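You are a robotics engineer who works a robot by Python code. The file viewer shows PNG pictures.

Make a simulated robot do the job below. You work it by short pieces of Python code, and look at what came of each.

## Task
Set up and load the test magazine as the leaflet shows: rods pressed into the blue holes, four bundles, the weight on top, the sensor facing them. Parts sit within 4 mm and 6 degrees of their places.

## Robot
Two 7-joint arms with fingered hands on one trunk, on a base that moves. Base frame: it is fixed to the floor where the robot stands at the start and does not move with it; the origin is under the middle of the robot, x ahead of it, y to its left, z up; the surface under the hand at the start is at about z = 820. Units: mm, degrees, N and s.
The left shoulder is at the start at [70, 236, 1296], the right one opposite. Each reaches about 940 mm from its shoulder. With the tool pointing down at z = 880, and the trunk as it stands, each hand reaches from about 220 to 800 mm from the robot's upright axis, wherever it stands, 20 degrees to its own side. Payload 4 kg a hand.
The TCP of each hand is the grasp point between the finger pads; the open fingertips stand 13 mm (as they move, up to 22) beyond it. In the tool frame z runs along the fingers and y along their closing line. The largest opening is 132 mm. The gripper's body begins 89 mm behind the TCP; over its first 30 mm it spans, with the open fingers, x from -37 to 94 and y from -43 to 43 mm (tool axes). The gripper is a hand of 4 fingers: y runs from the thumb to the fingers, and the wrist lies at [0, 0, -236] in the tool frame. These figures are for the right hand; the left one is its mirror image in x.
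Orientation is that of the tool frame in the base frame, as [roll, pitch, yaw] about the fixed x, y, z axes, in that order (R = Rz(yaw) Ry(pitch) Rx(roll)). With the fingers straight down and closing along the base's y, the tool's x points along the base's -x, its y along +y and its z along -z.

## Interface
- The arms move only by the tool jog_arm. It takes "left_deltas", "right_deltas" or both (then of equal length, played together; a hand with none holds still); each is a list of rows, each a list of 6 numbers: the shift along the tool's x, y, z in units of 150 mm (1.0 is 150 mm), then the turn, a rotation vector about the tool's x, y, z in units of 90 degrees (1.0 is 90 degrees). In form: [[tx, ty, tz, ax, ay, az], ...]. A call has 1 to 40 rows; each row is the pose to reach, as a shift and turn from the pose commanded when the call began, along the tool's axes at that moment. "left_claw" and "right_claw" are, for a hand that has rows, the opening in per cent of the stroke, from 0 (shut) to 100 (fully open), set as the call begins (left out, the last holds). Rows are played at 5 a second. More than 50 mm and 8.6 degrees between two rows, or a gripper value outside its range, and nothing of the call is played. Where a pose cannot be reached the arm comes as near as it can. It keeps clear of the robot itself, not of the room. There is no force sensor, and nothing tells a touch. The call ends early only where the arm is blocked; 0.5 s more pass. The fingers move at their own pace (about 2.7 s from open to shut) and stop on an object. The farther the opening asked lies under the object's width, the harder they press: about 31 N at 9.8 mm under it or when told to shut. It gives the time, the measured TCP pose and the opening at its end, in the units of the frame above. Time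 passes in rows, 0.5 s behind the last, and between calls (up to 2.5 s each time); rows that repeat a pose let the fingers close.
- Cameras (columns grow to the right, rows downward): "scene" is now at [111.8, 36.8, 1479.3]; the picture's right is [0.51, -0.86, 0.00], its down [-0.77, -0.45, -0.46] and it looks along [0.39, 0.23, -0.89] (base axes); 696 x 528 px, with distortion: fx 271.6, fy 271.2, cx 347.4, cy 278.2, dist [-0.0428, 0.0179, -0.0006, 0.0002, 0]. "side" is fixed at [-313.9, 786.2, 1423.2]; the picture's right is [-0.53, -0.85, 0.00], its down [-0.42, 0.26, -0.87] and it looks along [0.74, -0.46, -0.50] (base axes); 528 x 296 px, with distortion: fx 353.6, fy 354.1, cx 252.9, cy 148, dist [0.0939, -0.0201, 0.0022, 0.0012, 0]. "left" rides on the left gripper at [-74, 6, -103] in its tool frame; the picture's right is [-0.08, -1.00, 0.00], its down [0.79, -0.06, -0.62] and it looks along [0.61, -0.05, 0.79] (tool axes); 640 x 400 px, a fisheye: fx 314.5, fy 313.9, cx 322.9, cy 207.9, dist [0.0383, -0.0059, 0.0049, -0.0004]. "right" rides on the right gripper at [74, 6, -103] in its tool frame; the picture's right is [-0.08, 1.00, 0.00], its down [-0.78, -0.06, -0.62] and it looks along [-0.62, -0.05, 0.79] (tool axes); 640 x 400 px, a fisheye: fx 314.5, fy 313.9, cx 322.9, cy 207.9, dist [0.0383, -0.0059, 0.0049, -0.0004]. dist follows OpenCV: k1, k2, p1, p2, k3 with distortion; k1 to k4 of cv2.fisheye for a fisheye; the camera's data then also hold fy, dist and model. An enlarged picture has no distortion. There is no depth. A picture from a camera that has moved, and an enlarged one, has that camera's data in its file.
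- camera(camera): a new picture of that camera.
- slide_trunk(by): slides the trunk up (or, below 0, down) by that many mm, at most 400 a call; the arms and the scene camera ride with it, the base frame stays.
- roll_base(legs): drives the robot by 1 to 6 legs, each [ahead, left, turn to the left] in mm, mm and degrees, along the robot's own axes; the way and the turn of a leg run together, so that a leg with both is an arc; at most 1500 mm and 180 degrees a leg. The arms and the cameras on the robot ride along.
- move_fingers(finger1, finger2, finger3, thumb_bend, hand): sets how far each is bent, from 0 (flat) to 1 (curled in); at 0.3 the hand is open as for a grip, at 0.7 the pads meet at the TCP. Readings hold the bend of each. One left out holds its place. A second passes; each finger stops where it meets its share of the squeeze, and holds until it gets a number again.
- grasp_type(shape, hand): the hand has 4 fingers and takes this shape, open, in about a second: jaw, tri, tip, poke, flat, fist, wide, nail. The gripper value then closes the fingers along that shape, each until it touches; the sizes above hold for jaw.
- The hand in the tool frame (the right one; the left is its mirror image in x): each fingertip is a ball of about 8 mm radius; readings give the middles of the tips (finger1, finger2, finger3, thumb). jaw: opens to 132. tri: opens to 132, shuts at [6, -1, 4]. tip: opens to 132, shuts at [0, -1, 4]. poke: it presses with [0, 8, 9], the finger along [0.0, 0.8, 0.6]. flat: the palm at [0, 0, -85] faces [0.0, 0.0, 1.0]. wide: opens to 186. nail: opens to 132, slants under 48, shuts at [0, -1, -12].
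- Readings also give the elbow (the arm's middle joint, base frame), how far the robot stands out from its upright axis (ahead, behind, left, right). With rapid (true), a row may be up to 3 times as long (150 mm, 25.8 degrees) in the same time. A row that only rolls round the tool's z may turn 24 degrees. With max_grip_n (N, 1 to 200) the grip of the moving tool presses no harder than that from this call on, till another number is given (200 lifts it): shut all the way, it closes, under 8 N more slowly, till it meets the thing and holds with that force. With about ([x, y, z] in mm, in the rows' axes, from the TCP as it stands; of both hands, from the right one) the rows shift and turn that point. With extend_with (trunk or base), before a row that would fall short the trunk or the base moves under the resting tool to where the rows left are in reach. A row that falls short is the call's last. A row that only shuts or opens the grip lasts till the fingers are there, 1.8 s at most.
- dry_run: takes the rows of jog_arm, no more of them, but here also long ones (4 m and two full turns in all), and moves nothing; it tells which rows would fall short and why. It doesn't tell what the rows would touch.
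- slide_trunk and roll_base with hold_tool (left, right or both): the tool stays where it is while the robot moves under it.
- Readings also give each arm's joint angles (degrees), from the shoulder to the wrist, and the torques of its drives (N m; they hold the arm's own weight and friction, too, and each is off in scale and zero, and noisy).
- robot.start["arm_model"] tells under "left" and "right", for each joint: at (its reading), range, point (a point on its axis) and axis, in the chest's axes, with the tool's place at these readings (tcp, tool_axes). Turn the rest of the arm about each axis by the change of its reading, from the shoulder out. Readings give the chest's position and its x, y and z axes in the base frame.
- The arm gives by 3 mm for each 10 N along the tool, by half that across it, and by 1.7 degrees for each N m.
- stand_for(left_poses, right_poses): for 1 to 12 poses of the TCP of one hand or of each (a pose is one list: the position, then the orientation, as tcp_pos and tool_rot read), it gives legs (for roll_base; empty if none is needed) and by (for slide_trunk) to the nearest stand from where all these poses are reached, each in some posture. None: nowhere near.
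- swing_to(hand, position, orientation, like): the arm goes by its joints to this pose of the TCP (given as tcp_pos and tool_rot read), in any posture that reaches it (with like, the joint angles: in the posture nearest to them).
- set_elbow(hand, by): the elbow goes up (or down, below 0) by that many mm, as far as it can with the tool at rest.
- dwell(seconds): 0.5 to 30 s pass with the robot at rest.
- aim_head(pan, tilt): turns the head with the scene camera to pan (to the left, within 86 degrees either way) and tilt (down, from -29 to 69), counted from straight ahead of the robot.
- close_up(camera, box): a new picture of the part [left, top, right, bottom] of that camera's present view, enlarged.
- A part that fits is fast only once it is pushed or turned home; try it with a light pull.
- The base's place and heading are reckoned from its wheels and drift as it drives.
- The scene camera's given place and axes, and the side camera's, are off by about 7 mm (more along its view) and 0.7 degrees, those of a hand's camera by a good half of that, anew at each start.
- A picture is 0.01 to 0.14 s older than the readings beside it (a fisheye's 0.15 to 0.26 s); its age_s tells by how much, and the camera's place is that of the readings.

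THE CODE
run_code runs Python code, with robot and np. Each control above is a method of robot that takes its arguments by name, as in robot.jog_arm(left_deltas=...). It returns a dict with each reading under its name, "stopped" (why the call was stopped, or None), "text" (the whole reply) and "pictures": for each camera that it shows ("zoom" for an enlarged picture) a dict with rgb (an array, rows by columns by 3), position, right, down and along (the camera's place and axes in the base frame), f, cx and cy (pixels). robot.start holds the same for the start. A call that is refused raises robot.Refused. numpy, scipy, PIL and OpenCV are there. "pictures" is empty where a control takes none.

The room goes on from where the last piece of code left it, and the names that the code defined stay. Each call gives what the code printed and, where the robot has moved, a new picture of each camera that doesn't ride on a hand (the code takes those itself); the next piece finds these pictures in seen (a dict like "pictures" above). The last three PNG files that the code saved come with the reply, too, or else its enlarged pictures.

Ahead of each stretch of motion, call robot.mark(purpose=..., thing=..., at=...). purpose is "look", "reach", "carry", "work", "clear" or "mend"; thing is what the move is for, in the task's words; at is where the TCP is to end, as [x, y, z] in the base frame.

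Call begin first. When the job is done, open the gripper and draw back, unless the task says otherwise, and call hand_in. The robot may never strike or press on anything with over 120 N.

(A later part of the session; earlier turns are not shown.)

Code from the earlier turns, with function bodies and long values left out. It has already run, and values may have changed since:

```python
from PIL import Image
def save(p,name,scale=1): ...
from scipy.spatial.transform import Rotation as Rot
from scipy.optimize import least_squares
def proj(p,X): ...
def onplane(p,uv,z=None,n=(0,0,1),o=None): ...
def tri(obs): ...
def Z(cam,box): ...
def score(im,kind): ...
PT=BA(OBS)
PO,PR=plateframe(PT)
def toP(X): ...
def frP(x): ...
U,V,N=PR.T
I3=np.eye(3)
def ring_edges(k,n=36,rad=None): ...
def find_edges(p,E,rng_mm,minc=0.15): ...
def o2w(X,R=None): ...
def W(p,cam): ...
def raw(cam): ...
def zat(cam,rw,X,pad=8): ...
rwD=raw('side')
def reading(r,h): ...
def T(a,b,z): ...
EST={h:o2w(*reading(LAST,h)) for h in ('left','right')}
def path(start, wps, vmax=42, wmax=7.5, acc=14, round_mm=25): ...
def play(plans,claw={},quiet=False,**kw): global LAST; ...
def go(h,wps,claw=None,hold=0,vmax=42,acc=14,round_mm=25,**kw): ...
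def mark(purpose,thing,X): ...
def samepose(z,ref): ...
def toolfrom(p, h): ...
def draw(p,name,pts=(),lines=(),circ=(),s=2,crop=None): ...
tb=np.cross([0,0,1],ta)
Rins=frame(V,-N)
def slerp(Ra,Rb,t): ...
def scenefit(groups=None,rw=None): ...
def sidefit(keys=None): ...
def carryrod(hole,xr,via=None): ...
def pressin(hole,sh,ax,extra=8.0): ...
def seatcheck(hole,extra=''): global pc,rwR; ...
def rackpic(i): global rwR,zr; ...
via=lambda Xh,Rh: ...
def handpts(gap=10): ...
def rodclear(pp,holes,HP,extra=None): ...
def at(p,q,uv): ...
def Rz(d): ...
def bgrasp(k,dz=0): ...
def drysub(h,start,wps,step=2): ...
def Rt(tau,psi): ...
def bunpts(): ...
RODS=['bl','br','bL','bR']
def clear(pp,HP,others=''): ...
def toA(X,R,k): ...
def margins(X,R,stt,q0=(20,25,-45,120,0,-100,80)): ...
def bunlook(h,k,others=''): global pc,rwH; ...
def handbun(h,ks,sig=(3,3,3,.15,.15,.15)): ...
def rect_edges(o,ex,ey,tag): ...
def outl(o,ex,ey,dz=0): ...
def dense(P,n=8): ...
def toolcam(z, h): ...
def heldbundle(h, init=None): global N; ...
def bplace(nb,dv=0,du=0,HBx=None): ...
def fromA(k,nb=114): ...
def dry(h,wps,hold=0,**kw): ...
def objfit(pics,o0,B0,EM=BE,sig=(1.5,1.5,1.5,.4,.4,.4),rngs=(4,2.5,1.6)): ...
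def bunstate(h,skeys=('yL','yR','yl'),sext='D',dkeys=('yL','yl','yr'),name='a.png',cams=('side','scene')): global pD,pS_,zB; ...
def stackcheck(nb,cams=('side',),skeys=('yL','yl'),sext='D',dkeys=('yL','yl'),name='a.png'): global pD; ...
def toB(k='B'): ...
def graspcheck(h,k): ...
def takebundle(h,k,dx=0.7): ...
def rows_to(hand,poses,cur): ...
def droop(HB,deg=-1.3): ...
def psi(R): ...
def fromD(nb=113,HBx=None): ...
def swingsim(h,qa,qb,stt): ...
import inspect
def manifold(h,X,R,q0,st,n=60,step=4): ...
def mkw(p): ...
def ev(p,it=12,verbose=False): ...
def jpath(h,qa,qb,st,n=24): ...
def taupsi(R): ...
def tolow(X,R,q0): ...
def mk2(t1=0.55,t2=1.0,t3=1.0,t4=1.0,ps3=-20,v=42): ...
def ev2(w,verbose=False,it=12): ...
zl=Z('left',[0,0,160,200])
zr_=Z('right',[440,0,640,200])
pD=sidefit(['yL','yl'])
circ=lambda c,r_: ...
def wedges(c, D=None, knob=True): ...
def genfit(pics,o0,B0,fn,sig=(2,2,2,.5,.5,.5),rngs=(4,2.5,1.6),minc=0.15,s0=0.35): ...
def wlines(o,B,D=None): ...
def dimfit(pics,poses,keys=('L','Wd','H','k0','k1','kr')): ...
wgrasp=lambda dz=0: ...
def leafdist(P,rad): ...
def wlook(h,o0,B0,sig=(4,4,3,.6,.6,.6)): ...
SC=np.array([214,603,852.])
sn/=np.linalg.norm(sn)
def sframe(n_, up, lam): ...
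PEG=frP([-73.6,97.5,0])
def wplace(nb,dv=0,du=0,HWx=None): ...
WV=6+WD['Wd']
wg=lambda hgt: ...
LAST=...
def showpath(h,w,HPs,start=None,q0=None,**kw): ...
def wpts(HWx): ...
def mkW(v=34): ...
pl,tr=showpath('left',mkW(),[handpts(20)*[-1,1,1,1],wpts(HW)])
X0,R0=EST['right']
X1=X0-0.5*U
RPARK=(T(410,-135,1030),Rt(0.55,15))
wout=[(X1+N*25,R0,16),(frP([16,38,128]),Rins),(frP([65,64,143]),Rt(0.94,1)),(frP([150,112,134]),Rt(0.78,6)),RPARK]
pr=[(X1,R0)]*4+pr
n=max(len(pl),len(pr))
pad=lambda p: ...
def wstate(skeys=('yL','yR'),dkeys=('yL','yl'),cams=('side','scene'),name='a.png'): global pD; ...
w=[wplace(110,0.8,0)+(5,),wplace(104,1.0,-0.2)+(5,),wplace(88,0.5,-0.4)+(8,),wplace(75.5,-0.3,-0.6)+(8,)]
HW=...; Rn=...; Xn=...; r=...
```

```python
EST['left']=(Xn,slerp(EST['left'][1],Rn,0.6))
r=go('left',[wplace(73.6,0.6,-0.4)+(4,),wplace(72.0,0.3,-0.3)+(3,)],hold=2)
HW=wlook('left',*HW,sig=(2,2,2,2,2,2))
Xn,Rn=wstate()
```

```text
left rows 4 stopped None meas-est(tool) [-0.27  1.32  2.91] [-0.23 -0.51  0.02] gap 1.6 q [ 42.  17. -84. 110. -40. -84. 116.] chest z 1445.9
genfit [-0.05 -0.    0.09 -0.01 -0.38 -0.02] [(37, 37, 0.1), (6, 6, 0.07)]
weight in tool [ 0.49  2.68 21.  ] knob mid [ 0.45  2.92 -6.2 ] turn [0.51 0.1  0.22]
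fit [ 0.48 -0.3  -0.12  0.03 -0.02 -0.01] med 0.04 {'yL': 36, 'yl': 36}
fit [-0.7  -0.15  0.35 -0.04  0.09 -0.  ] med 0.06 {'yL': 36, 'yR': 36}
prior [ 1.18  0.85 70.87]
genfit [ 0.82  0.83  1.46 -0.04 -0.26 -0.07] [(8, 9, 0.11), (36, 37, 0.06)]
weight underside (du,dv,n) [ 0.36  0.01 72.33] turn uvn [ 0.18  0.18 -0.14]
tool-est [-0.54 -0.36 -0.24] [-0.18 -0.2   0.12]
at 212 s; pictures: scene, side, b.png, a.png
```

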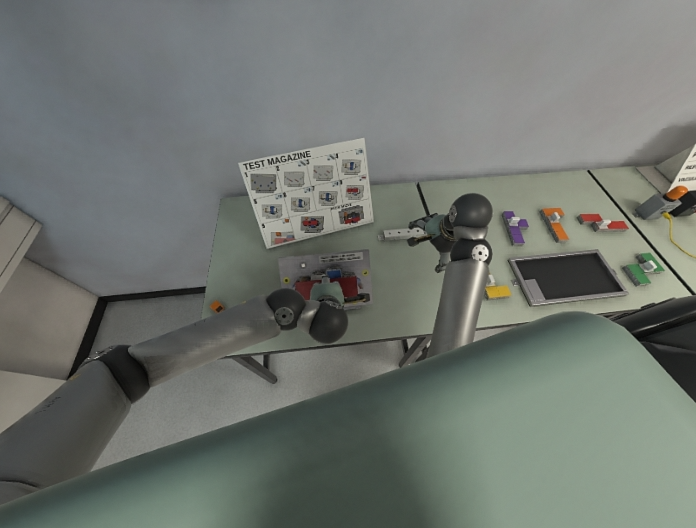

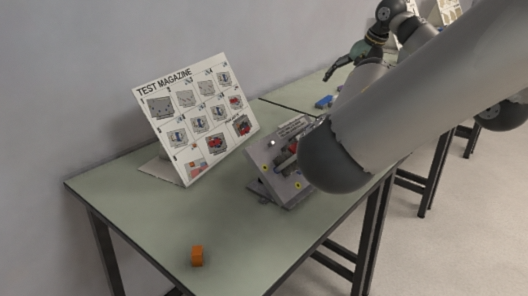

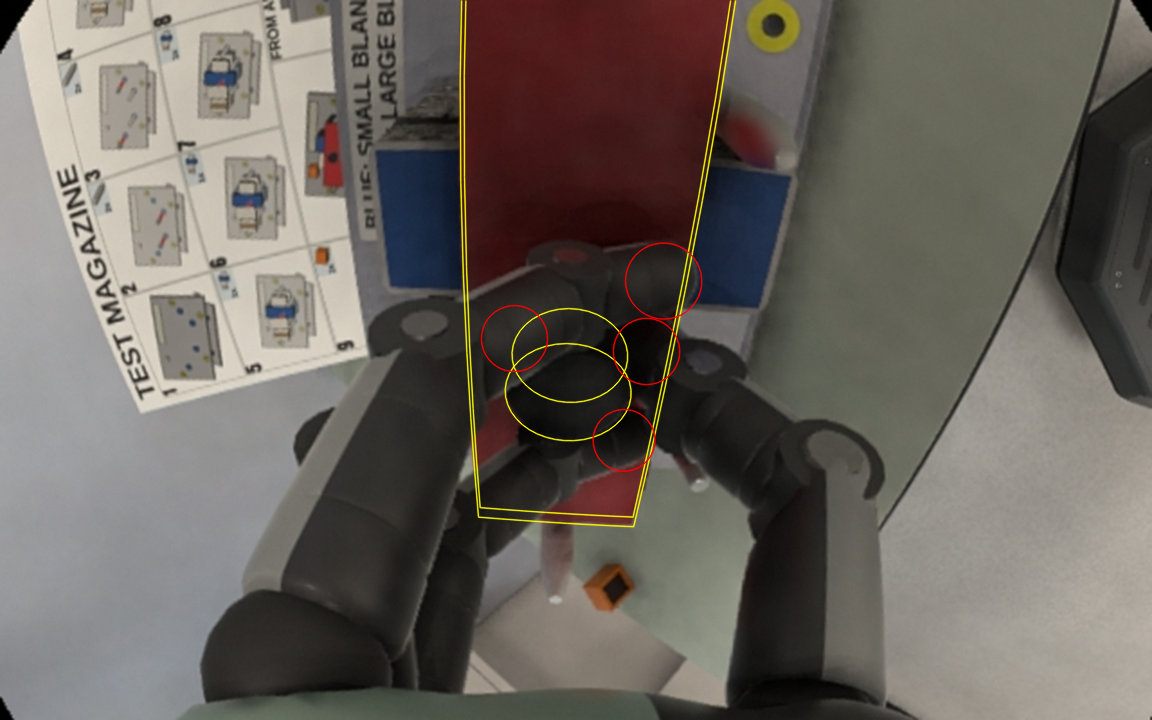

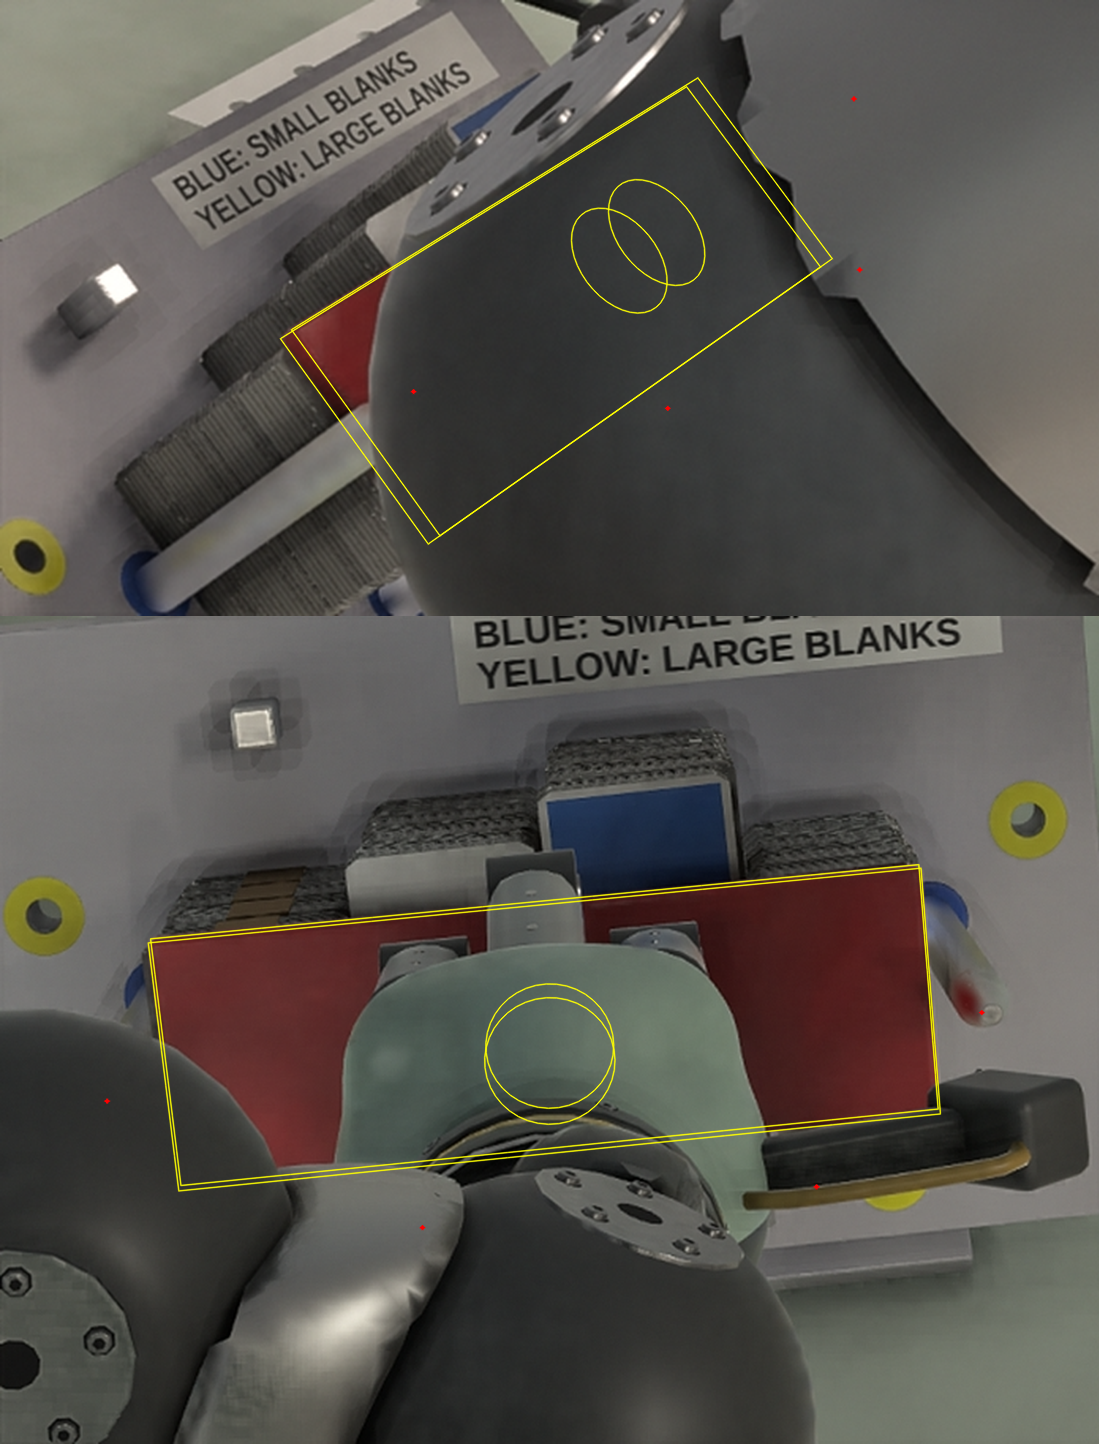

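```python
EST['left']=(Xn,slerp(EST['left'][1],Rn,0.5))
sb=np.array([SC+[dx,dy,dz] for dx in (-18,18) for dy in (-18,18) for dz in (-33,0)])
pD=sidefit(['yL','yl']); zSd=samepose(zat('side',rwD,sb,6),pD)
rwS,pS=scenefit([sum([ring_edges(k) for k in ('yL','yR')],[])]); zSs=samepose(zat('scene',rwS,sb,6),pS[0])
rwl=raw('left'); zSl=W(zat('left',rwl,sb,10),'left')
rs=lambda p:np.array(Image.fromarray(p['rgb'].astype('uint8')).resize((int(600*p['rgb'].shape[1]/p['rgb'].shape[0]),600),Image.LANCZOS))
Image.fromarray(np.hstack([rs(p) for p in (zSd,zSs,zSl)])).save('a.png')
z9=Z('scene',[262,224,300,250]); z9b=Z('left',[165,130,215,180])
Image.fromarray(np.hstack([rs(z9),rs(z9b)])).save('b.png')
save(zl,'c.png',1)
Image.fromarray(zl['rgb'][370:530,300:450].astype('uint8')).resize((900,960),Image.LANCZOS).rotate(180).save('c.png')
```

```text
fit [ 0.49 -0.31 -0.13  0.03 -0.02 -0.01] med 0.03 {'yL': 36, 'yl': 36}
fit [-0.71 -0.17  0.35 -0.03  0.09 -0.  ] med 0.06 {'yL': 36, 'yR': 36}
at 212 s; pictures: b.png, c.png
```

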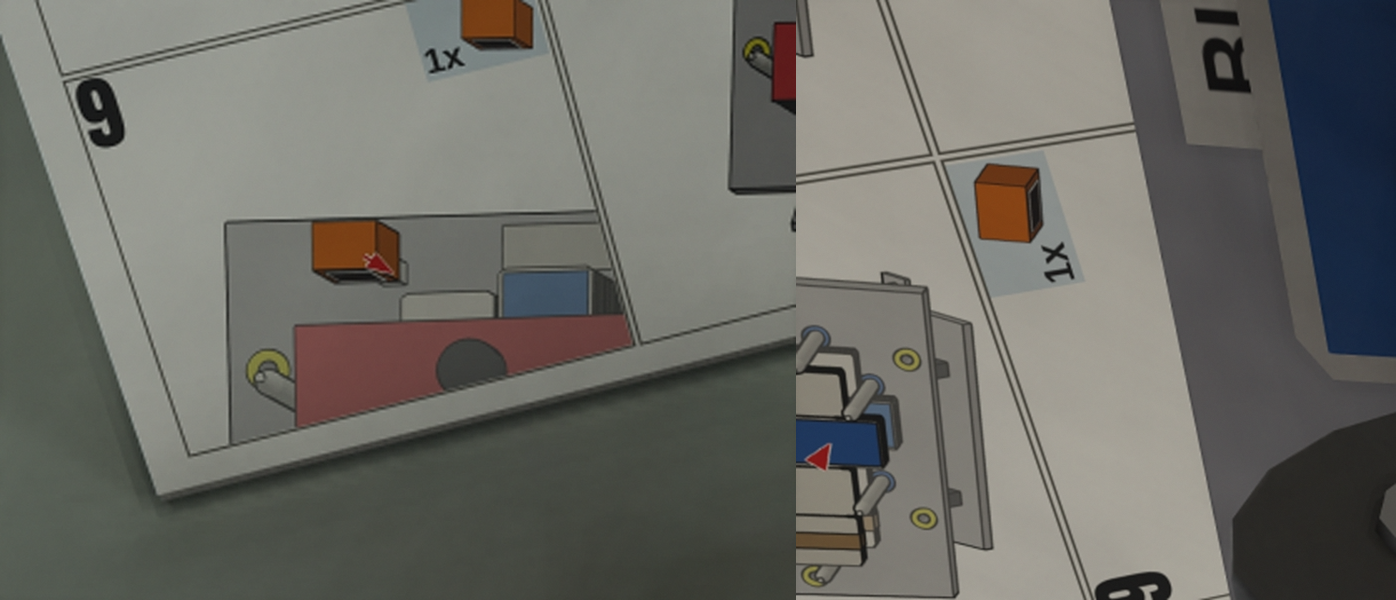

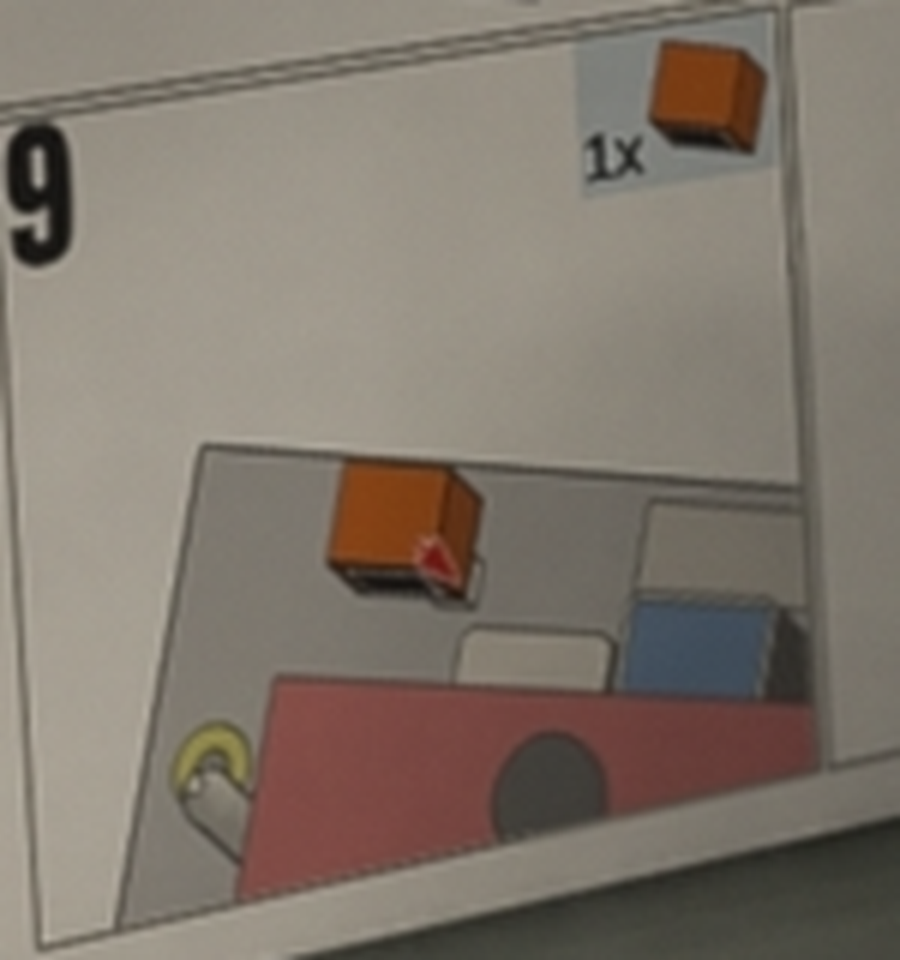

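```python
_score0=score
def score(im,kind):
    if kind=='orange':
        r,g,b=im[...,0],im[...,1],im[...,2]; return (r-b)/(r+g+b+30)*3
    return _score0(im,kind)
SD=dict(a=11.,b=13.,H=33.)   # frame: x = window's normal, z up, origin in the middle of the underside
def sedges(c,D=None,zmax=None):
    D=D or SD; h=np.array([D['a'],D['b'],D['H']/2]); m=np.array([0,0,D['H']/2]); E=[]; c=c-m
    for ax in range(3):
        i,j=[k for k in range(3) if k!=ax]
        for si in (1,-1):
            for sj in (1,-1):
                vi=c[i]*si>h[i]; vj=c[j]*sj>h[j]
                if vi==vj: continue
                for t in np.linspace(-0.8,0.8,9):
                    X=np.zeros(3); X[ax]=t*h[ax]; X[i]=si*h[i]; X[j]=sj*h[j]; tv=I3[ax]; n=np.cross(tv,c-X); n/=np.linalg.norm(n)
                    if n@(X-tv*X[ax])<0: n=-n
                    E.append((X+m,n,'orange',tv))
    return E
def slines(o,B,D=None):
    D=D or SD; c=np.array([(1,1),(1,-1),(-1,-1),(-1,1),(1,1)])*[D['a'],D['b']]
    L=[dense(o+np.c_[c,np.full(5,z)]@B.T) for z in (0,D['H'])]
    return L+[o+np.array([[x,y,0],[x,y,D['H']]])@B.T for x,y in c[:4]]
So=np.array([214,603,819.6]); SB=np.c_[sn,np.cross([0,0,1],sn),[0,0,1]]
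So,SB=genfit([zSd,zSs],So,SB,sedges,sig=(4,4,1,.05,.05,5),rngs=(5,2.5,1.6),minc=0.25); print(So,SB[:,0])
ims=[]
for p in (zSd,zSs,zSl):
    o_,B_=genfit([p],So,SB,sedges,sig=(3,3,.3,.05,.05,2),rngs=(4,2,1.6),minc=0.25); im=draw(p,None,lines=slines(o_,B_),s=480/p['rgb'].shape[0]); ims.append(im[:479])
Image.fromarray(np.hstack(ims)).resize((1400,int(479*1400/sum(i.shape[1] for i in ims)))).save('a.png')
```

```text
genfit [-2.    2.18 -1.01 -0.01  0.02 -0.52] [(30, 39, 0.17), (33, 33, 0.12)]
[216.86 603.78 818.59] [-0.47 -0.88 -0.  ]
genfit [-0.01  0.1   0.06 -0.01  0.01  0.21] [(24, 44, 0.27)]
genfit [ 0.13 -0.88  0.05 -0.02 -0.    4.39] [(25, 42, 0.15)]
genfit [ 6.44  3.63  4.    0.01  0.   -1.17] [(36, 54, 0.23)]
at 212 s; pictures: a.png
```

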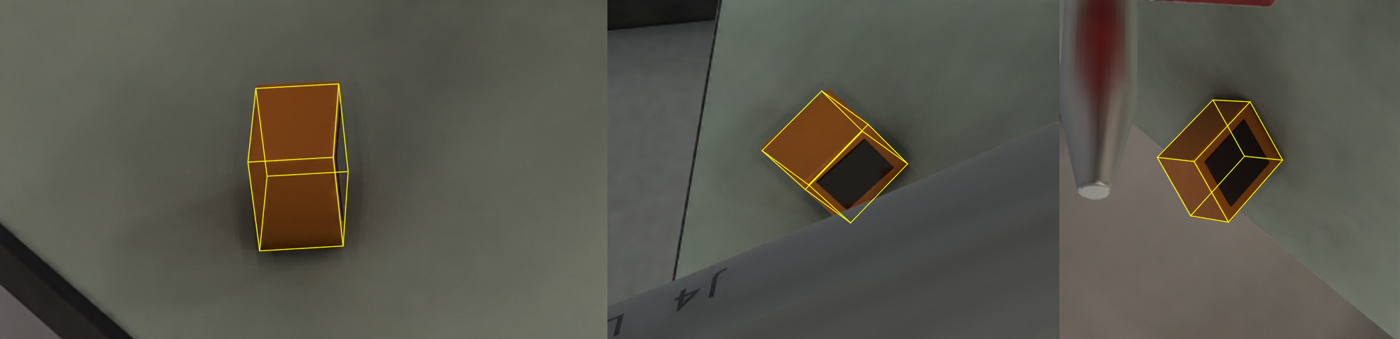

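```python
So[2]=819.6; So[:2]=[216,603.4]; UP=np.array([0,0,1.]); LAM=15
sgrasp=lambda hgt:(So+UP*hgt,sframe(SB[:,0],UP,LAM))
Sg=sgrasp(0)[1]; Spre=(So+UP*24-Sg[:,2]*100,Sg)
X0,R0=EST['left']; X1=X0+2.5*N
wout=[(X1+N*22,R0,14),(frP([-16,33,140]),Rt(1,-3)),(frP([-70,42,148]),Rt(1.05,-18)),(frP([-170,52,142]),Rt(1.05,-50)),(frP([-270,52,108]),Rt(0.8,-105)),(T(372,490,985),Rt(0.25,-165)),Spre]
pl,tr=showpath('left',wout,[handpts(50)*[-1,1,1,1]],start=(X1,R0),wmax=8.3)
pl=[(X0,R0)]*2+[(X1,R0)]*2+pl
print(len(pl),robot.dry_run(left_deltas=rows_to('left',pl[:40],EST['left']))['text'].split('\n')[0])
```

```text
[-11.  31. 108.] [ 39.  16. -81. 111. -39. -86. 113.] 0.0 29 105 [(15, 93, 144)] 344
[-12.  31. 122.] [ 36.  17. -78. 114. -39. -89. 108.] 0.0 26 103 [(18, 108, 155)] 357
[-23.  34. 139.] [ 32.  18. -74. 118. -39. -91. 100.] 0.0 24 104 [(22, 125, 170)] 370
[-49.  39. 145.] [ 31.  23. -72. 121. -41. -90.  93.] 0.0 23 111 [(27, 130, 177)] 371
[-77.  43. 147.] [ 31.  27. -70. 124. -42. -88.  86.] 0.0 20 115 [(34, 132, 182)] 368
[-103.   45.  146.] [ 31.  31. -68. 126. -44. -85.  78.] 0.0 18 121 [(32, 131, 185)] 363
[-129.   48.  144.] [ 31.  35. -66. 127. -45. -81.  71.] 0.0 17 129 [(35, 130, 188)] 357
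[-154.   50.  143.] [ 34.  40. -67. 128. -46. -77.  66.] 0.0 16 136 [(31, 129, 191)] 352
[-175.   52.  140.] [ 37.  44. -69. 128. -47. -73.  60.] 0.0 16 144 [(36, 126, 192)] 347
[-190.   52.  135.] [ 39.  46. -70. 128. -49. -68.  55.] 0.0 16 155 [(42, 122, 191)] 341
[-205.   52.  130.] [ 42.  48. -71. 127. -51. -64.  49.] 0.0 17 166 [(47, 119, 190)] 335
[-220.   52.  125.] [ 45.  50. -73. 125. -51. -60.  43.] 0.0 19 179 [(57, 118, 186)] 330
[-234.   52.  120.] [ 48.  51. -75. 124. -52. -57.  36.] 0.0 20 191 [(70, 119, 179)] 325
[-249.   52.  115.] [ 50.  52. -77. 123. -53. -54.  28.] 0.0 21 204 [(85, 120, 173)] 321
[-263.   52.  110.] [ 53.  53. -79. 121. -53. -51.  21.] 0.0 23 210 [(98, 123, 167)] 318
[-275.   53.  104.] [ 56.  54. -81. 119. -54. -46.  13.] 0.0 25 212 [(106, 125, 162)] 314
[-285.   56.   97.] [ 59.  54. -83. 116. -55. -41.   6.] 0.0 28 213 [(114, 127, 159)] 311
[-295.   58.   91.] [ 62.  53. -85. 112. -56. -35.  -2.] 0.0 28 213 [(124, 131, 156)] 308
[-304.   60.   84.] [ 66.  52. -88. 109. -57. -30.  -9.] 0.0 27 213 [(135, 136, 153)] 300
[-314.   63.   77.] [ 70.  51. -91. 105. -58. -26. -16.] 0.0 26 211 [(146, 143, 151)] 293
[-324.   65.   70.] [ 74.  49. -95. 101. -59. -21. -24.] 0.0 25 209 [(159, 151, 149)] 287
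[-333.   67.   64.] [  77.   46. -100.   96.  -60.  -17.  -31.] 0.0 24 206 [(173, 160, 147)] 279
[-343.   69.   57.] [  80.   43. -104.   92.  -61.  -13.  -38.] 0.0 23 203 [(187, 170, 145)] 272
[-350.   69.   50.] [  82.   42. -107.   88.  -59.   -8.  -48.] 0.0 25 201 [(199, 178, 141)] 264
[-356.   68.   43.] [  83.   41. -110.   84.  -58.   -2.  -58.] 0.0 26 199 [(212, 187, 135)] 258
[-361.   67.   37.] [  84.   39. -112.   78.  -57.    4.  -68.] 0.0 27 196 [(223, 196, 130)] 252
[-367.   66.   30.] [  84.   36. -114.   72.  -57.   10.  -78.] 0.0 27 192 [(234, 199, 124)] 247
[-373.   64.   24.] [  84.   33. -117.   66.  -58.   17.  -88.] 0.0 26 186 [(244, 199, 118)] 243
[-379.   63.   17.] [  83.   29. -120.   57.  -59.   23.  -98.] 0.0 25 178 [(243, 199, 112)] 239
[-385.   62.   11.] [  82.   24. -124.   48.  -61.   31. -108.] 0.0 23 168 [(242, 199, 107)] 237
[-388.   61.    7.] [  81.   19. -128.   40.  -62.   37. -115.] 0.0 19 160 [(242, 200, 103)] 236
[-390.   61.    5.] [  80.   17. -130.   36.  -62.   40. -118.] 0.0 17 155 [(242, 200, 101)] 236
36 every row is in reach
at 212 s; pictures: scene, side
```

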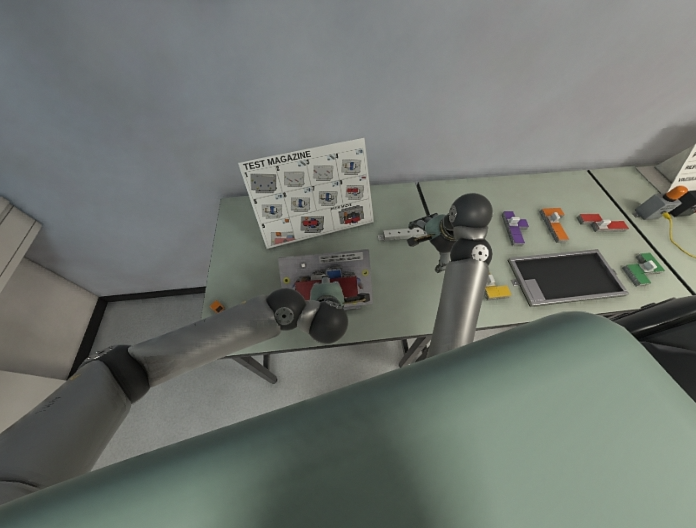

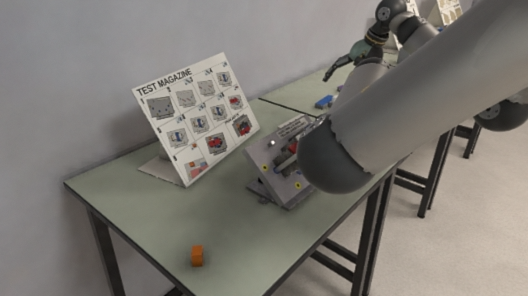

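```python
LAM=12; Sg=sgrasp(0)[1]; Spre=(So+UP*24-Sg[:,2]*100,Sg); wout[-1]=Spre
pl=path((X1,R0),wout,wmax=8.3)
t=robot.dry_run(left_deltas=rows_to('left',pl+path(Spre,[sgrasp(23)])[1::2]+[sgrasp(23)],EST['left']))['text'].split('\n')[0]; print(t)
mark('clear','weight',frP([-16,33,140]))
r=play({'left':[(X0,R0)]*2+[(X1,R0)]*2},{'left':36}); ft=np.array(r['left_fingertips']); print(ft)
HWr=wlook('left',HW[0]+[0,0,2.5],HW[1],sig=(3,3,3,2,2,2))
if t.startswith('every') and ft[:3,1].min()>24 and ft[3,1]<-24:
    mark('reach','sensor',sgrasp(24)[0])
    r=play({'left':pl},{'left':36})
```

```text
every row is in reach
left rows 4 stopped None meas-est(tool) [2.34 2.49 0.83] [-0.14 -0.27 -0.05] gap 48.4 q [ 42.  17. -84. 110. -40. -84. 116.] chest z 1445.9
[[-23.1  31.2   6.2]
 [ -0.4  32.5   4.3]
 [ 23.3  31.6   4.6]
 [ -0.2 -33.8   2.6]]
genfit [ 0.38  2.59  0.88 -0.14 -0.07  0.33] [(62, 68, 0.09), (22, 23, 0.07)]
weight in tool [ 0.88  0.09 22.59] knob mid [ 0.8   0.27 -4.61] turn [ 0.36  0.17 -0.11]
left rows 32 stopped None meas-est(tool) [-2.27 -1.69 -0.77] [0.29 0.21 0.05] gap 48.3 q [  80.   24. -115.   46.  -68.   23. -120.] chest z 1444.1
at 222 s; pictures: scene, side, b.png
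```

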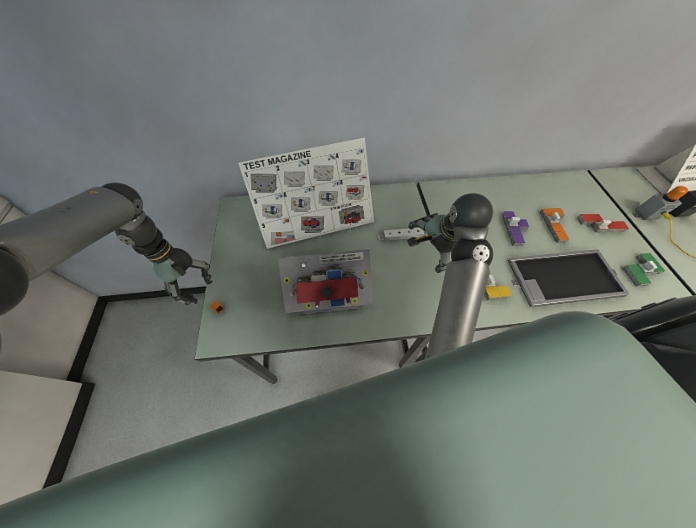

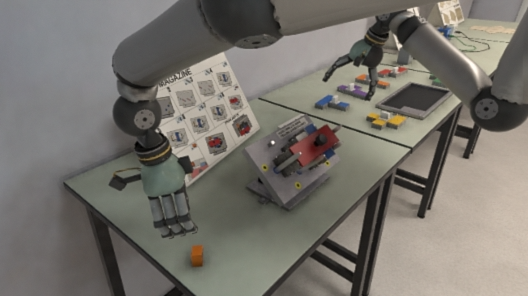

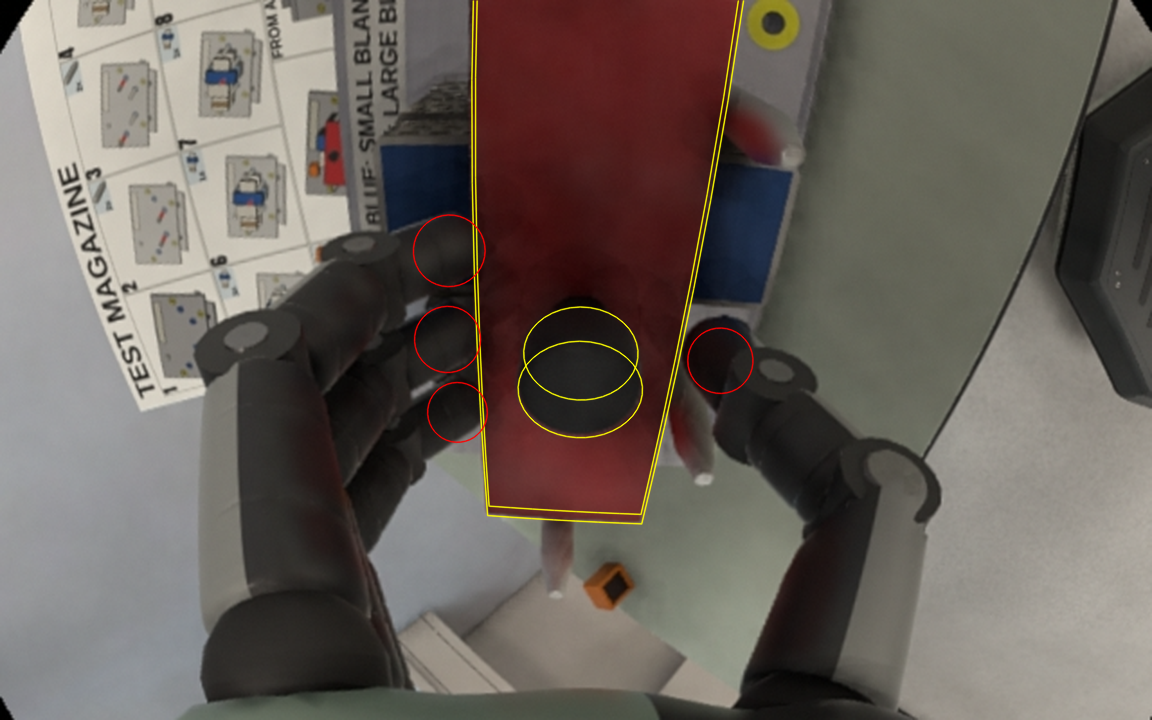

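```python
r=robot.grasp_type(shape='tip',hand='left'); LAST=r; print(r['left_fingertips'])
pD=sidefit(['yL','yl']); rwS,pS=scenefit([sum([ring_edges(k) for k in ('yL','yR','yl','yr')],[])])
o0,B0=frP([-12,WV,72]),PR@np.diag([-1.,-1,1]); ol=np.vstack(wlines(o0,B0))
zB=[samepose(zat('side',rwD,ol,10),pD),samepose(zat('scene',rwS,ol,14),pS[0])]
WFo,WFB=genfit(zB,o0,B0,lambda c:wedges(c,knob=False),sig=(2,2,2,1,1,1),rngs=(4,2.5,1.6),minc=0.12)
print('weight',toP(WFo)-[-12,WV,0],np.degrees(Rot.from_matrix(PR.T@WFB@np.diag([-1.,-1,1])).as_rotvec()))
PD=dict(a=5.,b=5.,H=18.); PB=np.c_[-V,U,N]
ims=[draw(p,None,lines=wlines(WFo,WFB)+slines(PEG,PB,PD),pts=[[PT[k]+104.3*N for k in RODS]],s=1100/p['rgb'].shape[1]) for p in zB]
Image.fromarray(np.vstack([i[:,:1099] for i in ims])).save('a.png')
pb=np.vstack(slines(PEG,PB,dict(a=16,b=16,H=20)))
zPd=samepose(zat('side',rwD,pb,3),pD); zPs=samepose(zat('scene',rwS,pb,3),pS[0])
ims=[draw(p,None,lines=slines(PEG,PB,PD),s=520/p['rgb'].shape[0])[:519] for p in (zPd,zPs)]
im=np.hstack(ims); Image.fromarray(im).resize((1400,int(519*1400/im.shape[1])),Image.LANCZOS).save('b.png')
rwl=raw('left'); zSl=W(zat('left',rwl,np.vstack(slines(So,SB)),14),'left'); draw(zSl,'c.png',lines=slines(So,SB),s=1.4)
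```

```text
[[-23.9, 97.4, -8.0], [0.0, 72.4, 6.1], [22.9, 98.6, -7.9], [0.0, -72.2, 4.9]]
fit [ 0.54 -0.35 -0.16  0.03 -0.02 -0.01] med 0.03 {'yL': 36, 'yl': 36}
fit [-1.4  -0.24  0.07 -0.04  0.04 -0.  ] med 0.05 {'yL': 36, 'yR': 36, 'yl': 36, 'yr': 36}
genfit [ 0.73  2.32  0.47 -0.34 -0.    0.27] [(40, 57, 0.18), (61, 63, 0.09)]
weight [-0.73 -2.32 72.47] [0.34 0.   0.27]
at 223 s; pictures: scene, side, a.png, b.png, c.png
```

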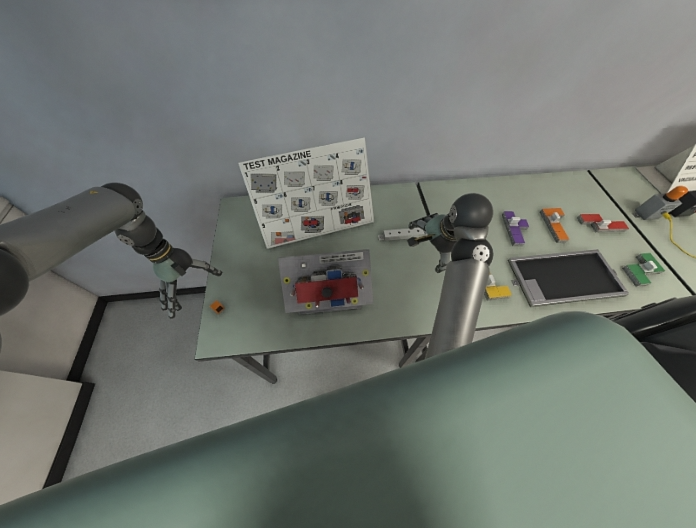

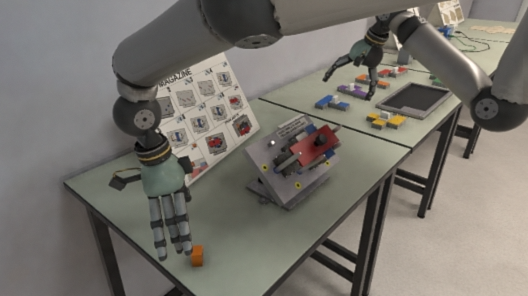

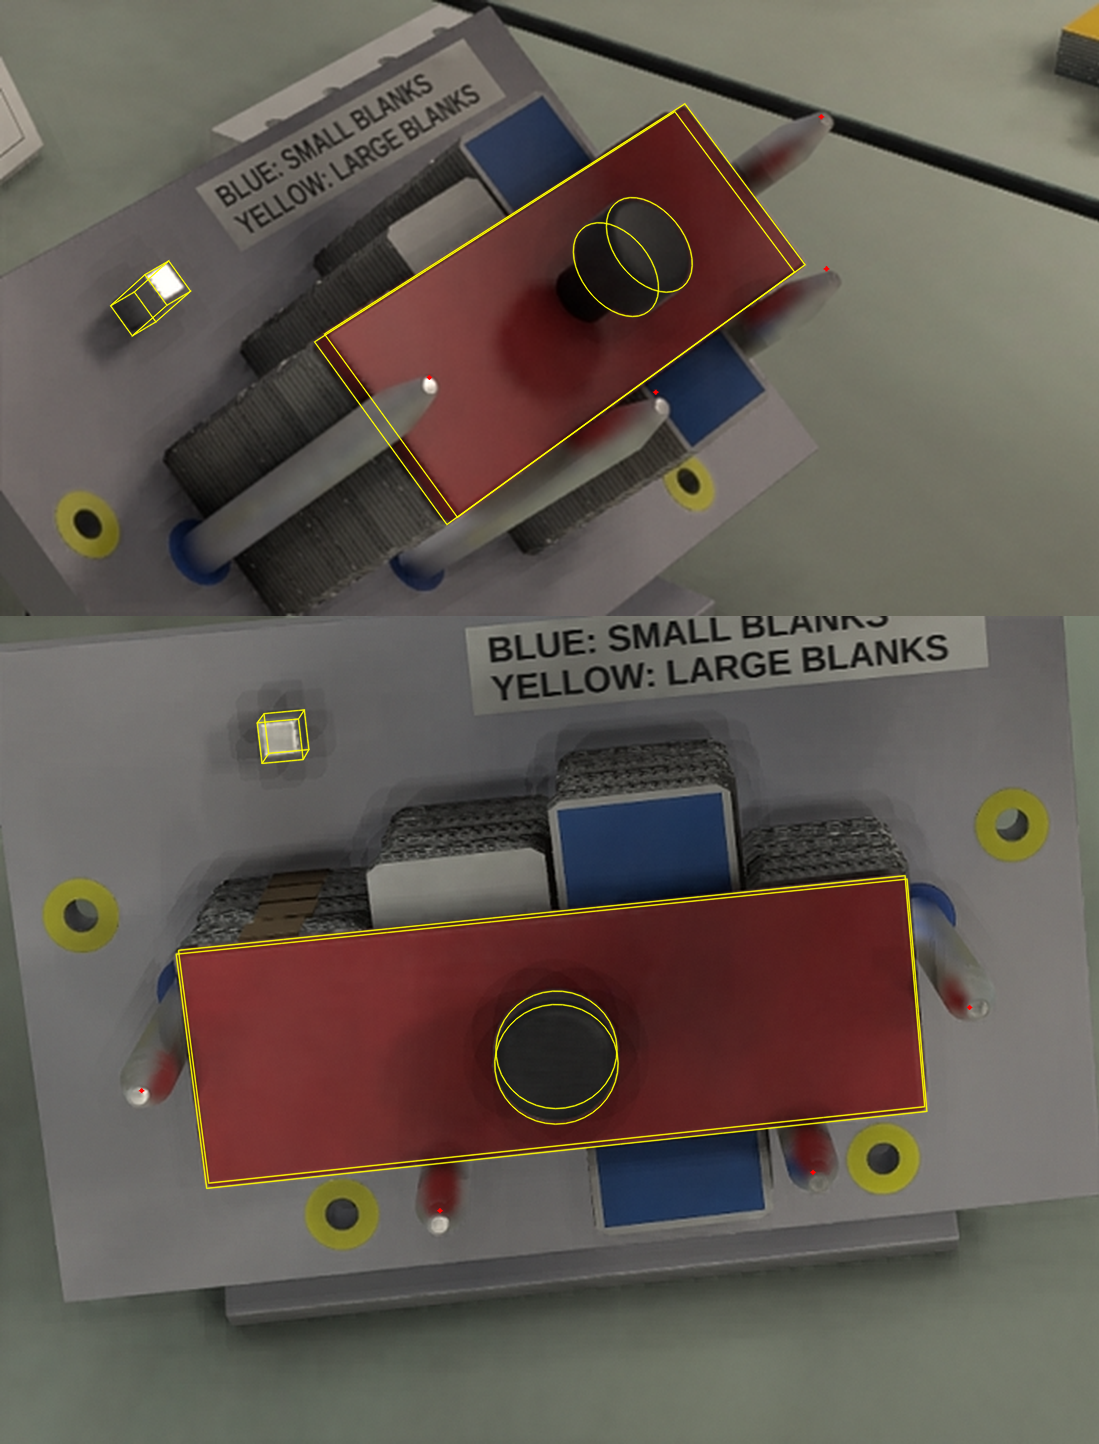

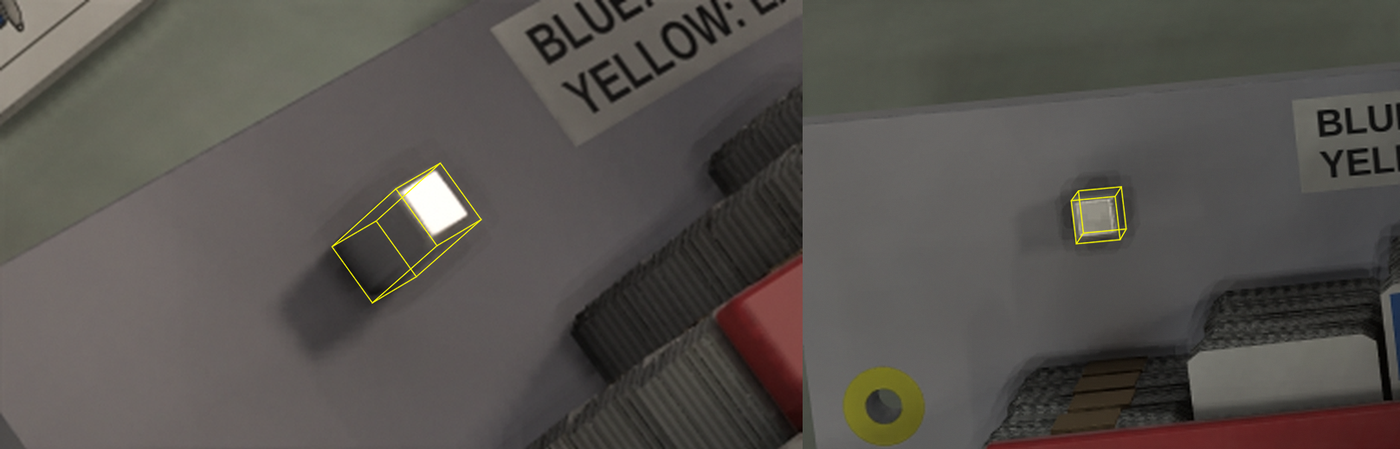

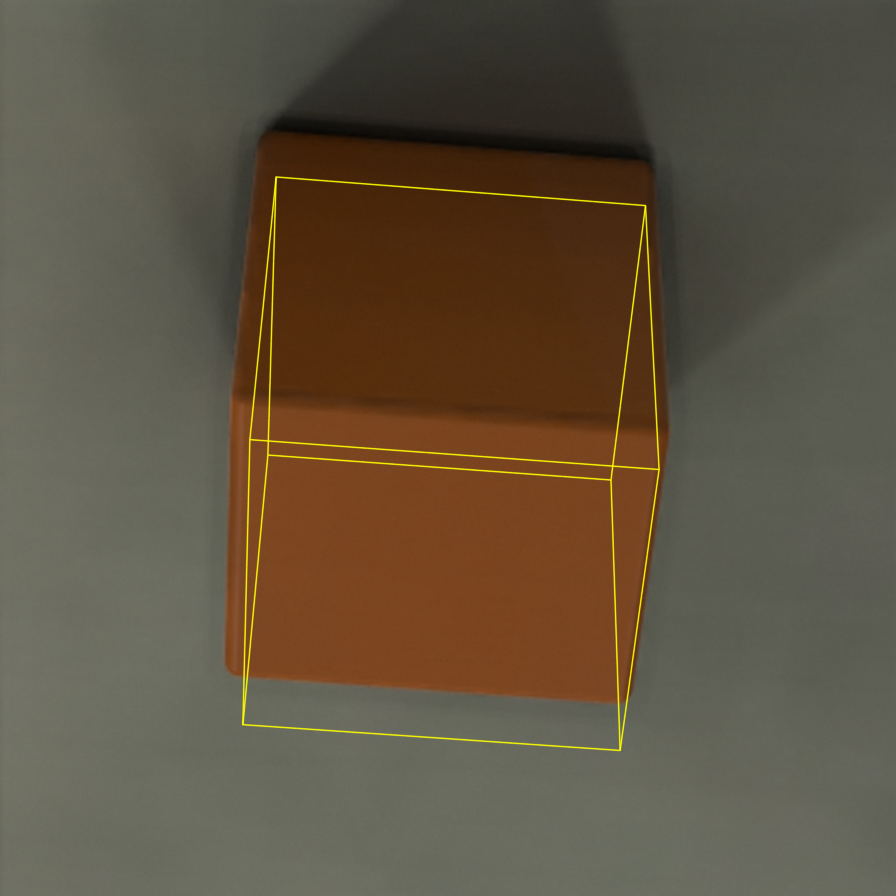

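```python
def sdimfit(pics,poses,sigs):
    M=[]
    for p,(o,B) in zip(pics,poses):
        c=B.T@(p['position']-o); EM=sedges(c); m=find_edges(p,[(o+B@e[0],B@e[1],e[2],i) for i,e in enumerate(EM)],2.5,minc=0.25)
        ii=[x[3] for x in m]; Xl=np.array([EM[i][0] for i in ii]); Tl=np.array([EM[i][3] for i in ii]); uv=np.array([x[2] for x in m])
        t=proj(p,o+(Xl+0.5*Tl)@B.T)-proj(p,o+Xl@B.T); t/=np.linalg.norm(t,axis=1)[:,None]; M.append((p,o,B,Xl,uv,np.c_[-t[:,1],t[:,0]],np.linalg.norm(c)/p['f']))
    d0=np.array([SD['a'],SD['b'],SD['H']])
    def res(x):
        out=[x[:3]/3]
        for j,(p,o,B,Xl,uv,nn,s) in enumerate(M):
            e=x[3+4*j:][:4]; X=(Xl*(1+x[:3]/d0))@Rot.from_euler('z',e[3],degrees=True).as_matrix().T+e[:3]
            out+=[((proj(p,o+X@B.T)-uv)*nn).sum(1)*s/0.15,e/sigs[j]]
        return np.concatenate(out)
    s=least_squares(res,np.zeros(3+4*len(M)),loss='cauchy'); x=s.x; print(d0+x[:3],x[3:].reshape(-1,4),np.median(abs(s.fun))*0.15); return d0+x[:3]
zSs=samepose(zat('scene',rwS,np.vstack(slines(So,SB)),3),pS[0])
zSlD=W(zat('left',rwl,np.vstack(slines(So,SB)),12),'left')
pcs=[zSd,zSs,zSlD]
for it in range(2):
    poses=[genfit([p],So,SB,sedges,sig=(4,4,.5,.05,.05,2),rngs=(5,2.5,1.6),minc=0.25) for p in pcs]
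    dm=sdimfit(pcs,poses,[np.array([2,2,1,1.])]*3); SD.update(a=dm[0],b=dm[1],H=dm[2])
poses=[genfit([p],So,SB,sedges,sig=(4,4,.5,.05,.05,2),rngs=(5,2.5,1.6),minc=0.25) for p in pcs]
ims=[draw(p,None,lines=slines(*ps_),s=520/p['rgb'].shape[0])[:519] for p,ps_ in zip(pcs,poses)]
im=np.hstack(ims); Image.fromarray(im).resize((1400,int(519*1400/im.shape[1])),Image.LANCZOS).save('a.png')
# the peg's bright top
def blob(p,thr):
    g=p['rgb'].astype(float).mean(2); c=proj(p,PEG+18*N)[0]; yy,xx=np.mgrid[:g.shape[0],:g.shape[1]]; rad=9*p['f']/np.linalg.norm(PEG-p['position'])
    m=(np.hypot(xx-c[0],yy-c[1])<rad); t=g[m].min()+thr*(g[m].max()-g[m].min()); k=m&(g>t); return np.array([xx[k].mean(),yy[k].mean()]),np.sqrt(k.sum())*np.linalg.norm(PEG-p['position'])/p['f']
bd,bs=blob(zPd,0.6),blob(zPs,0.55); print(bd,bs)
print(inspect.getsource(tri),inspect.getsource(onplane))
```

```text
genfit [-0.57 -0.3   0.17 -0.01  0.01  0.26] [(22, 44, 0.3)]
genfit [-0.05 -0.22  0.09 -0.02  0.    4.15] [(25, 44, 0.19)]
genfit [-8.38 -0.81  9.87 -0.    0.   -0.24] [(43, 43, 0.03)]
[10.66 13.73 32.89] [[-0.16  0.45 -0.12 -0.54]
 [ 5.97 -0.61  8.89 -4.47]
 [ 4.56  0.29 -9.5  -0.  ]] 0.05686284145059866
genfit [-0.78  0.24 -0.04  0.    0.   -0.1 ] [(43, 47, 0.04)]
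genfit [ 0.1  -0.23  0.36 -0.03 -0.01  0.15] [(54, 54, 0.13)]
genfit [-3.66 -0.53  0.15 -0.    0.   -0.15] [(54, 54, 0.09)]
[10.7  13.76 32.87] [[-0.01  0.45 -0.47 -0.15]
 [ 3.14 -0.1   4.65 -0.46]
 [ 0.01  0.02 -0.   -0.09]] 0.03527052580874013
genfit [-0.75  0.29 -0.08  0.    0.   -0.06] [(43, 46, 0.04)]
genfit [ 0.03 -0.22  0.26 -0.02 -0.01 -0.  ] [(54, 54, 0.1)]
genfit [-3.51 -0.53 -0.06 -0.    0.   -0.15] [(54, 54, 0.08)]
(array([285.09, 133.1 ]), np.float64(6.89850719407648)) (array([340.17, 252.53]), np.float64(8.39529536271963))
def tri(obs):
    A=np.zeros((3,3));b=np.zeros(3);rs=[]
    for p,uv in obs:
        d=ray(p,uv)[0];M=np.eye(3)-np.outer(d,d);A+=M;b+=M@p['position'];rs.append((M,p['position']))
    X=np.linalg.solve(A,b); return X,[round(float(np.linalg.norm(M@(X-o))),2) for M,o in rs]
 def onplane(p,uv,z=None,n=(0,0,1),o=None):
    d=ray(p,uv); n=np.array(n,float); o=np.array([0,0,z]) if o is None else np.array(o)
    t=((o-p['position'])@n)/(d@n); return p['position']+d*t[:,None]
at 223 s; pictures: a.png
```

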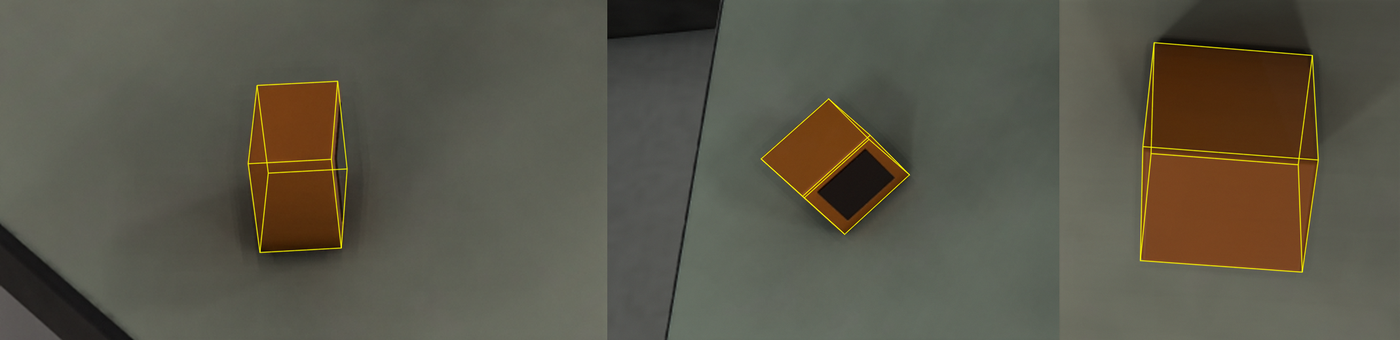

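```python
Xp,e=tri([(zPd,bd[0]),(zPs,bs[0])]); print(toP(Xp),e, toP(onplane(zPs,bs[0],n=N,o=PEG+18*N)[0]))
zF1=Z('scene',[296,210,332,237]); zF2=Z('scene',[335,201,371,228])
for p,n in ((zF1,'a.png'),(zF2,'b.png')):
    im=np.clip(p['rgb'].astype(float)*1.6,0,255).astype('uint8'); print(im.shape); Image.fromarray(im).resize((im.shape[1]*2,im.shape[0]*2),Image.LANCZOS).save(n)
im=np.clip(zr_['rgb'][350:520,140:360].astype(float)*1.7,0,255).astype('uint8'); Image.fromarray(im).resize((1320,1020),Image.LANCZOS).save('c.png')
```

```text
[-73.67  98.08  17.48] [0.05, 0.05] [-73.62  98.19  18.  ]
(524, 696, 3)
(524, 696, 3)
at 223 s; pictures: a.png, b.png, c.png
```

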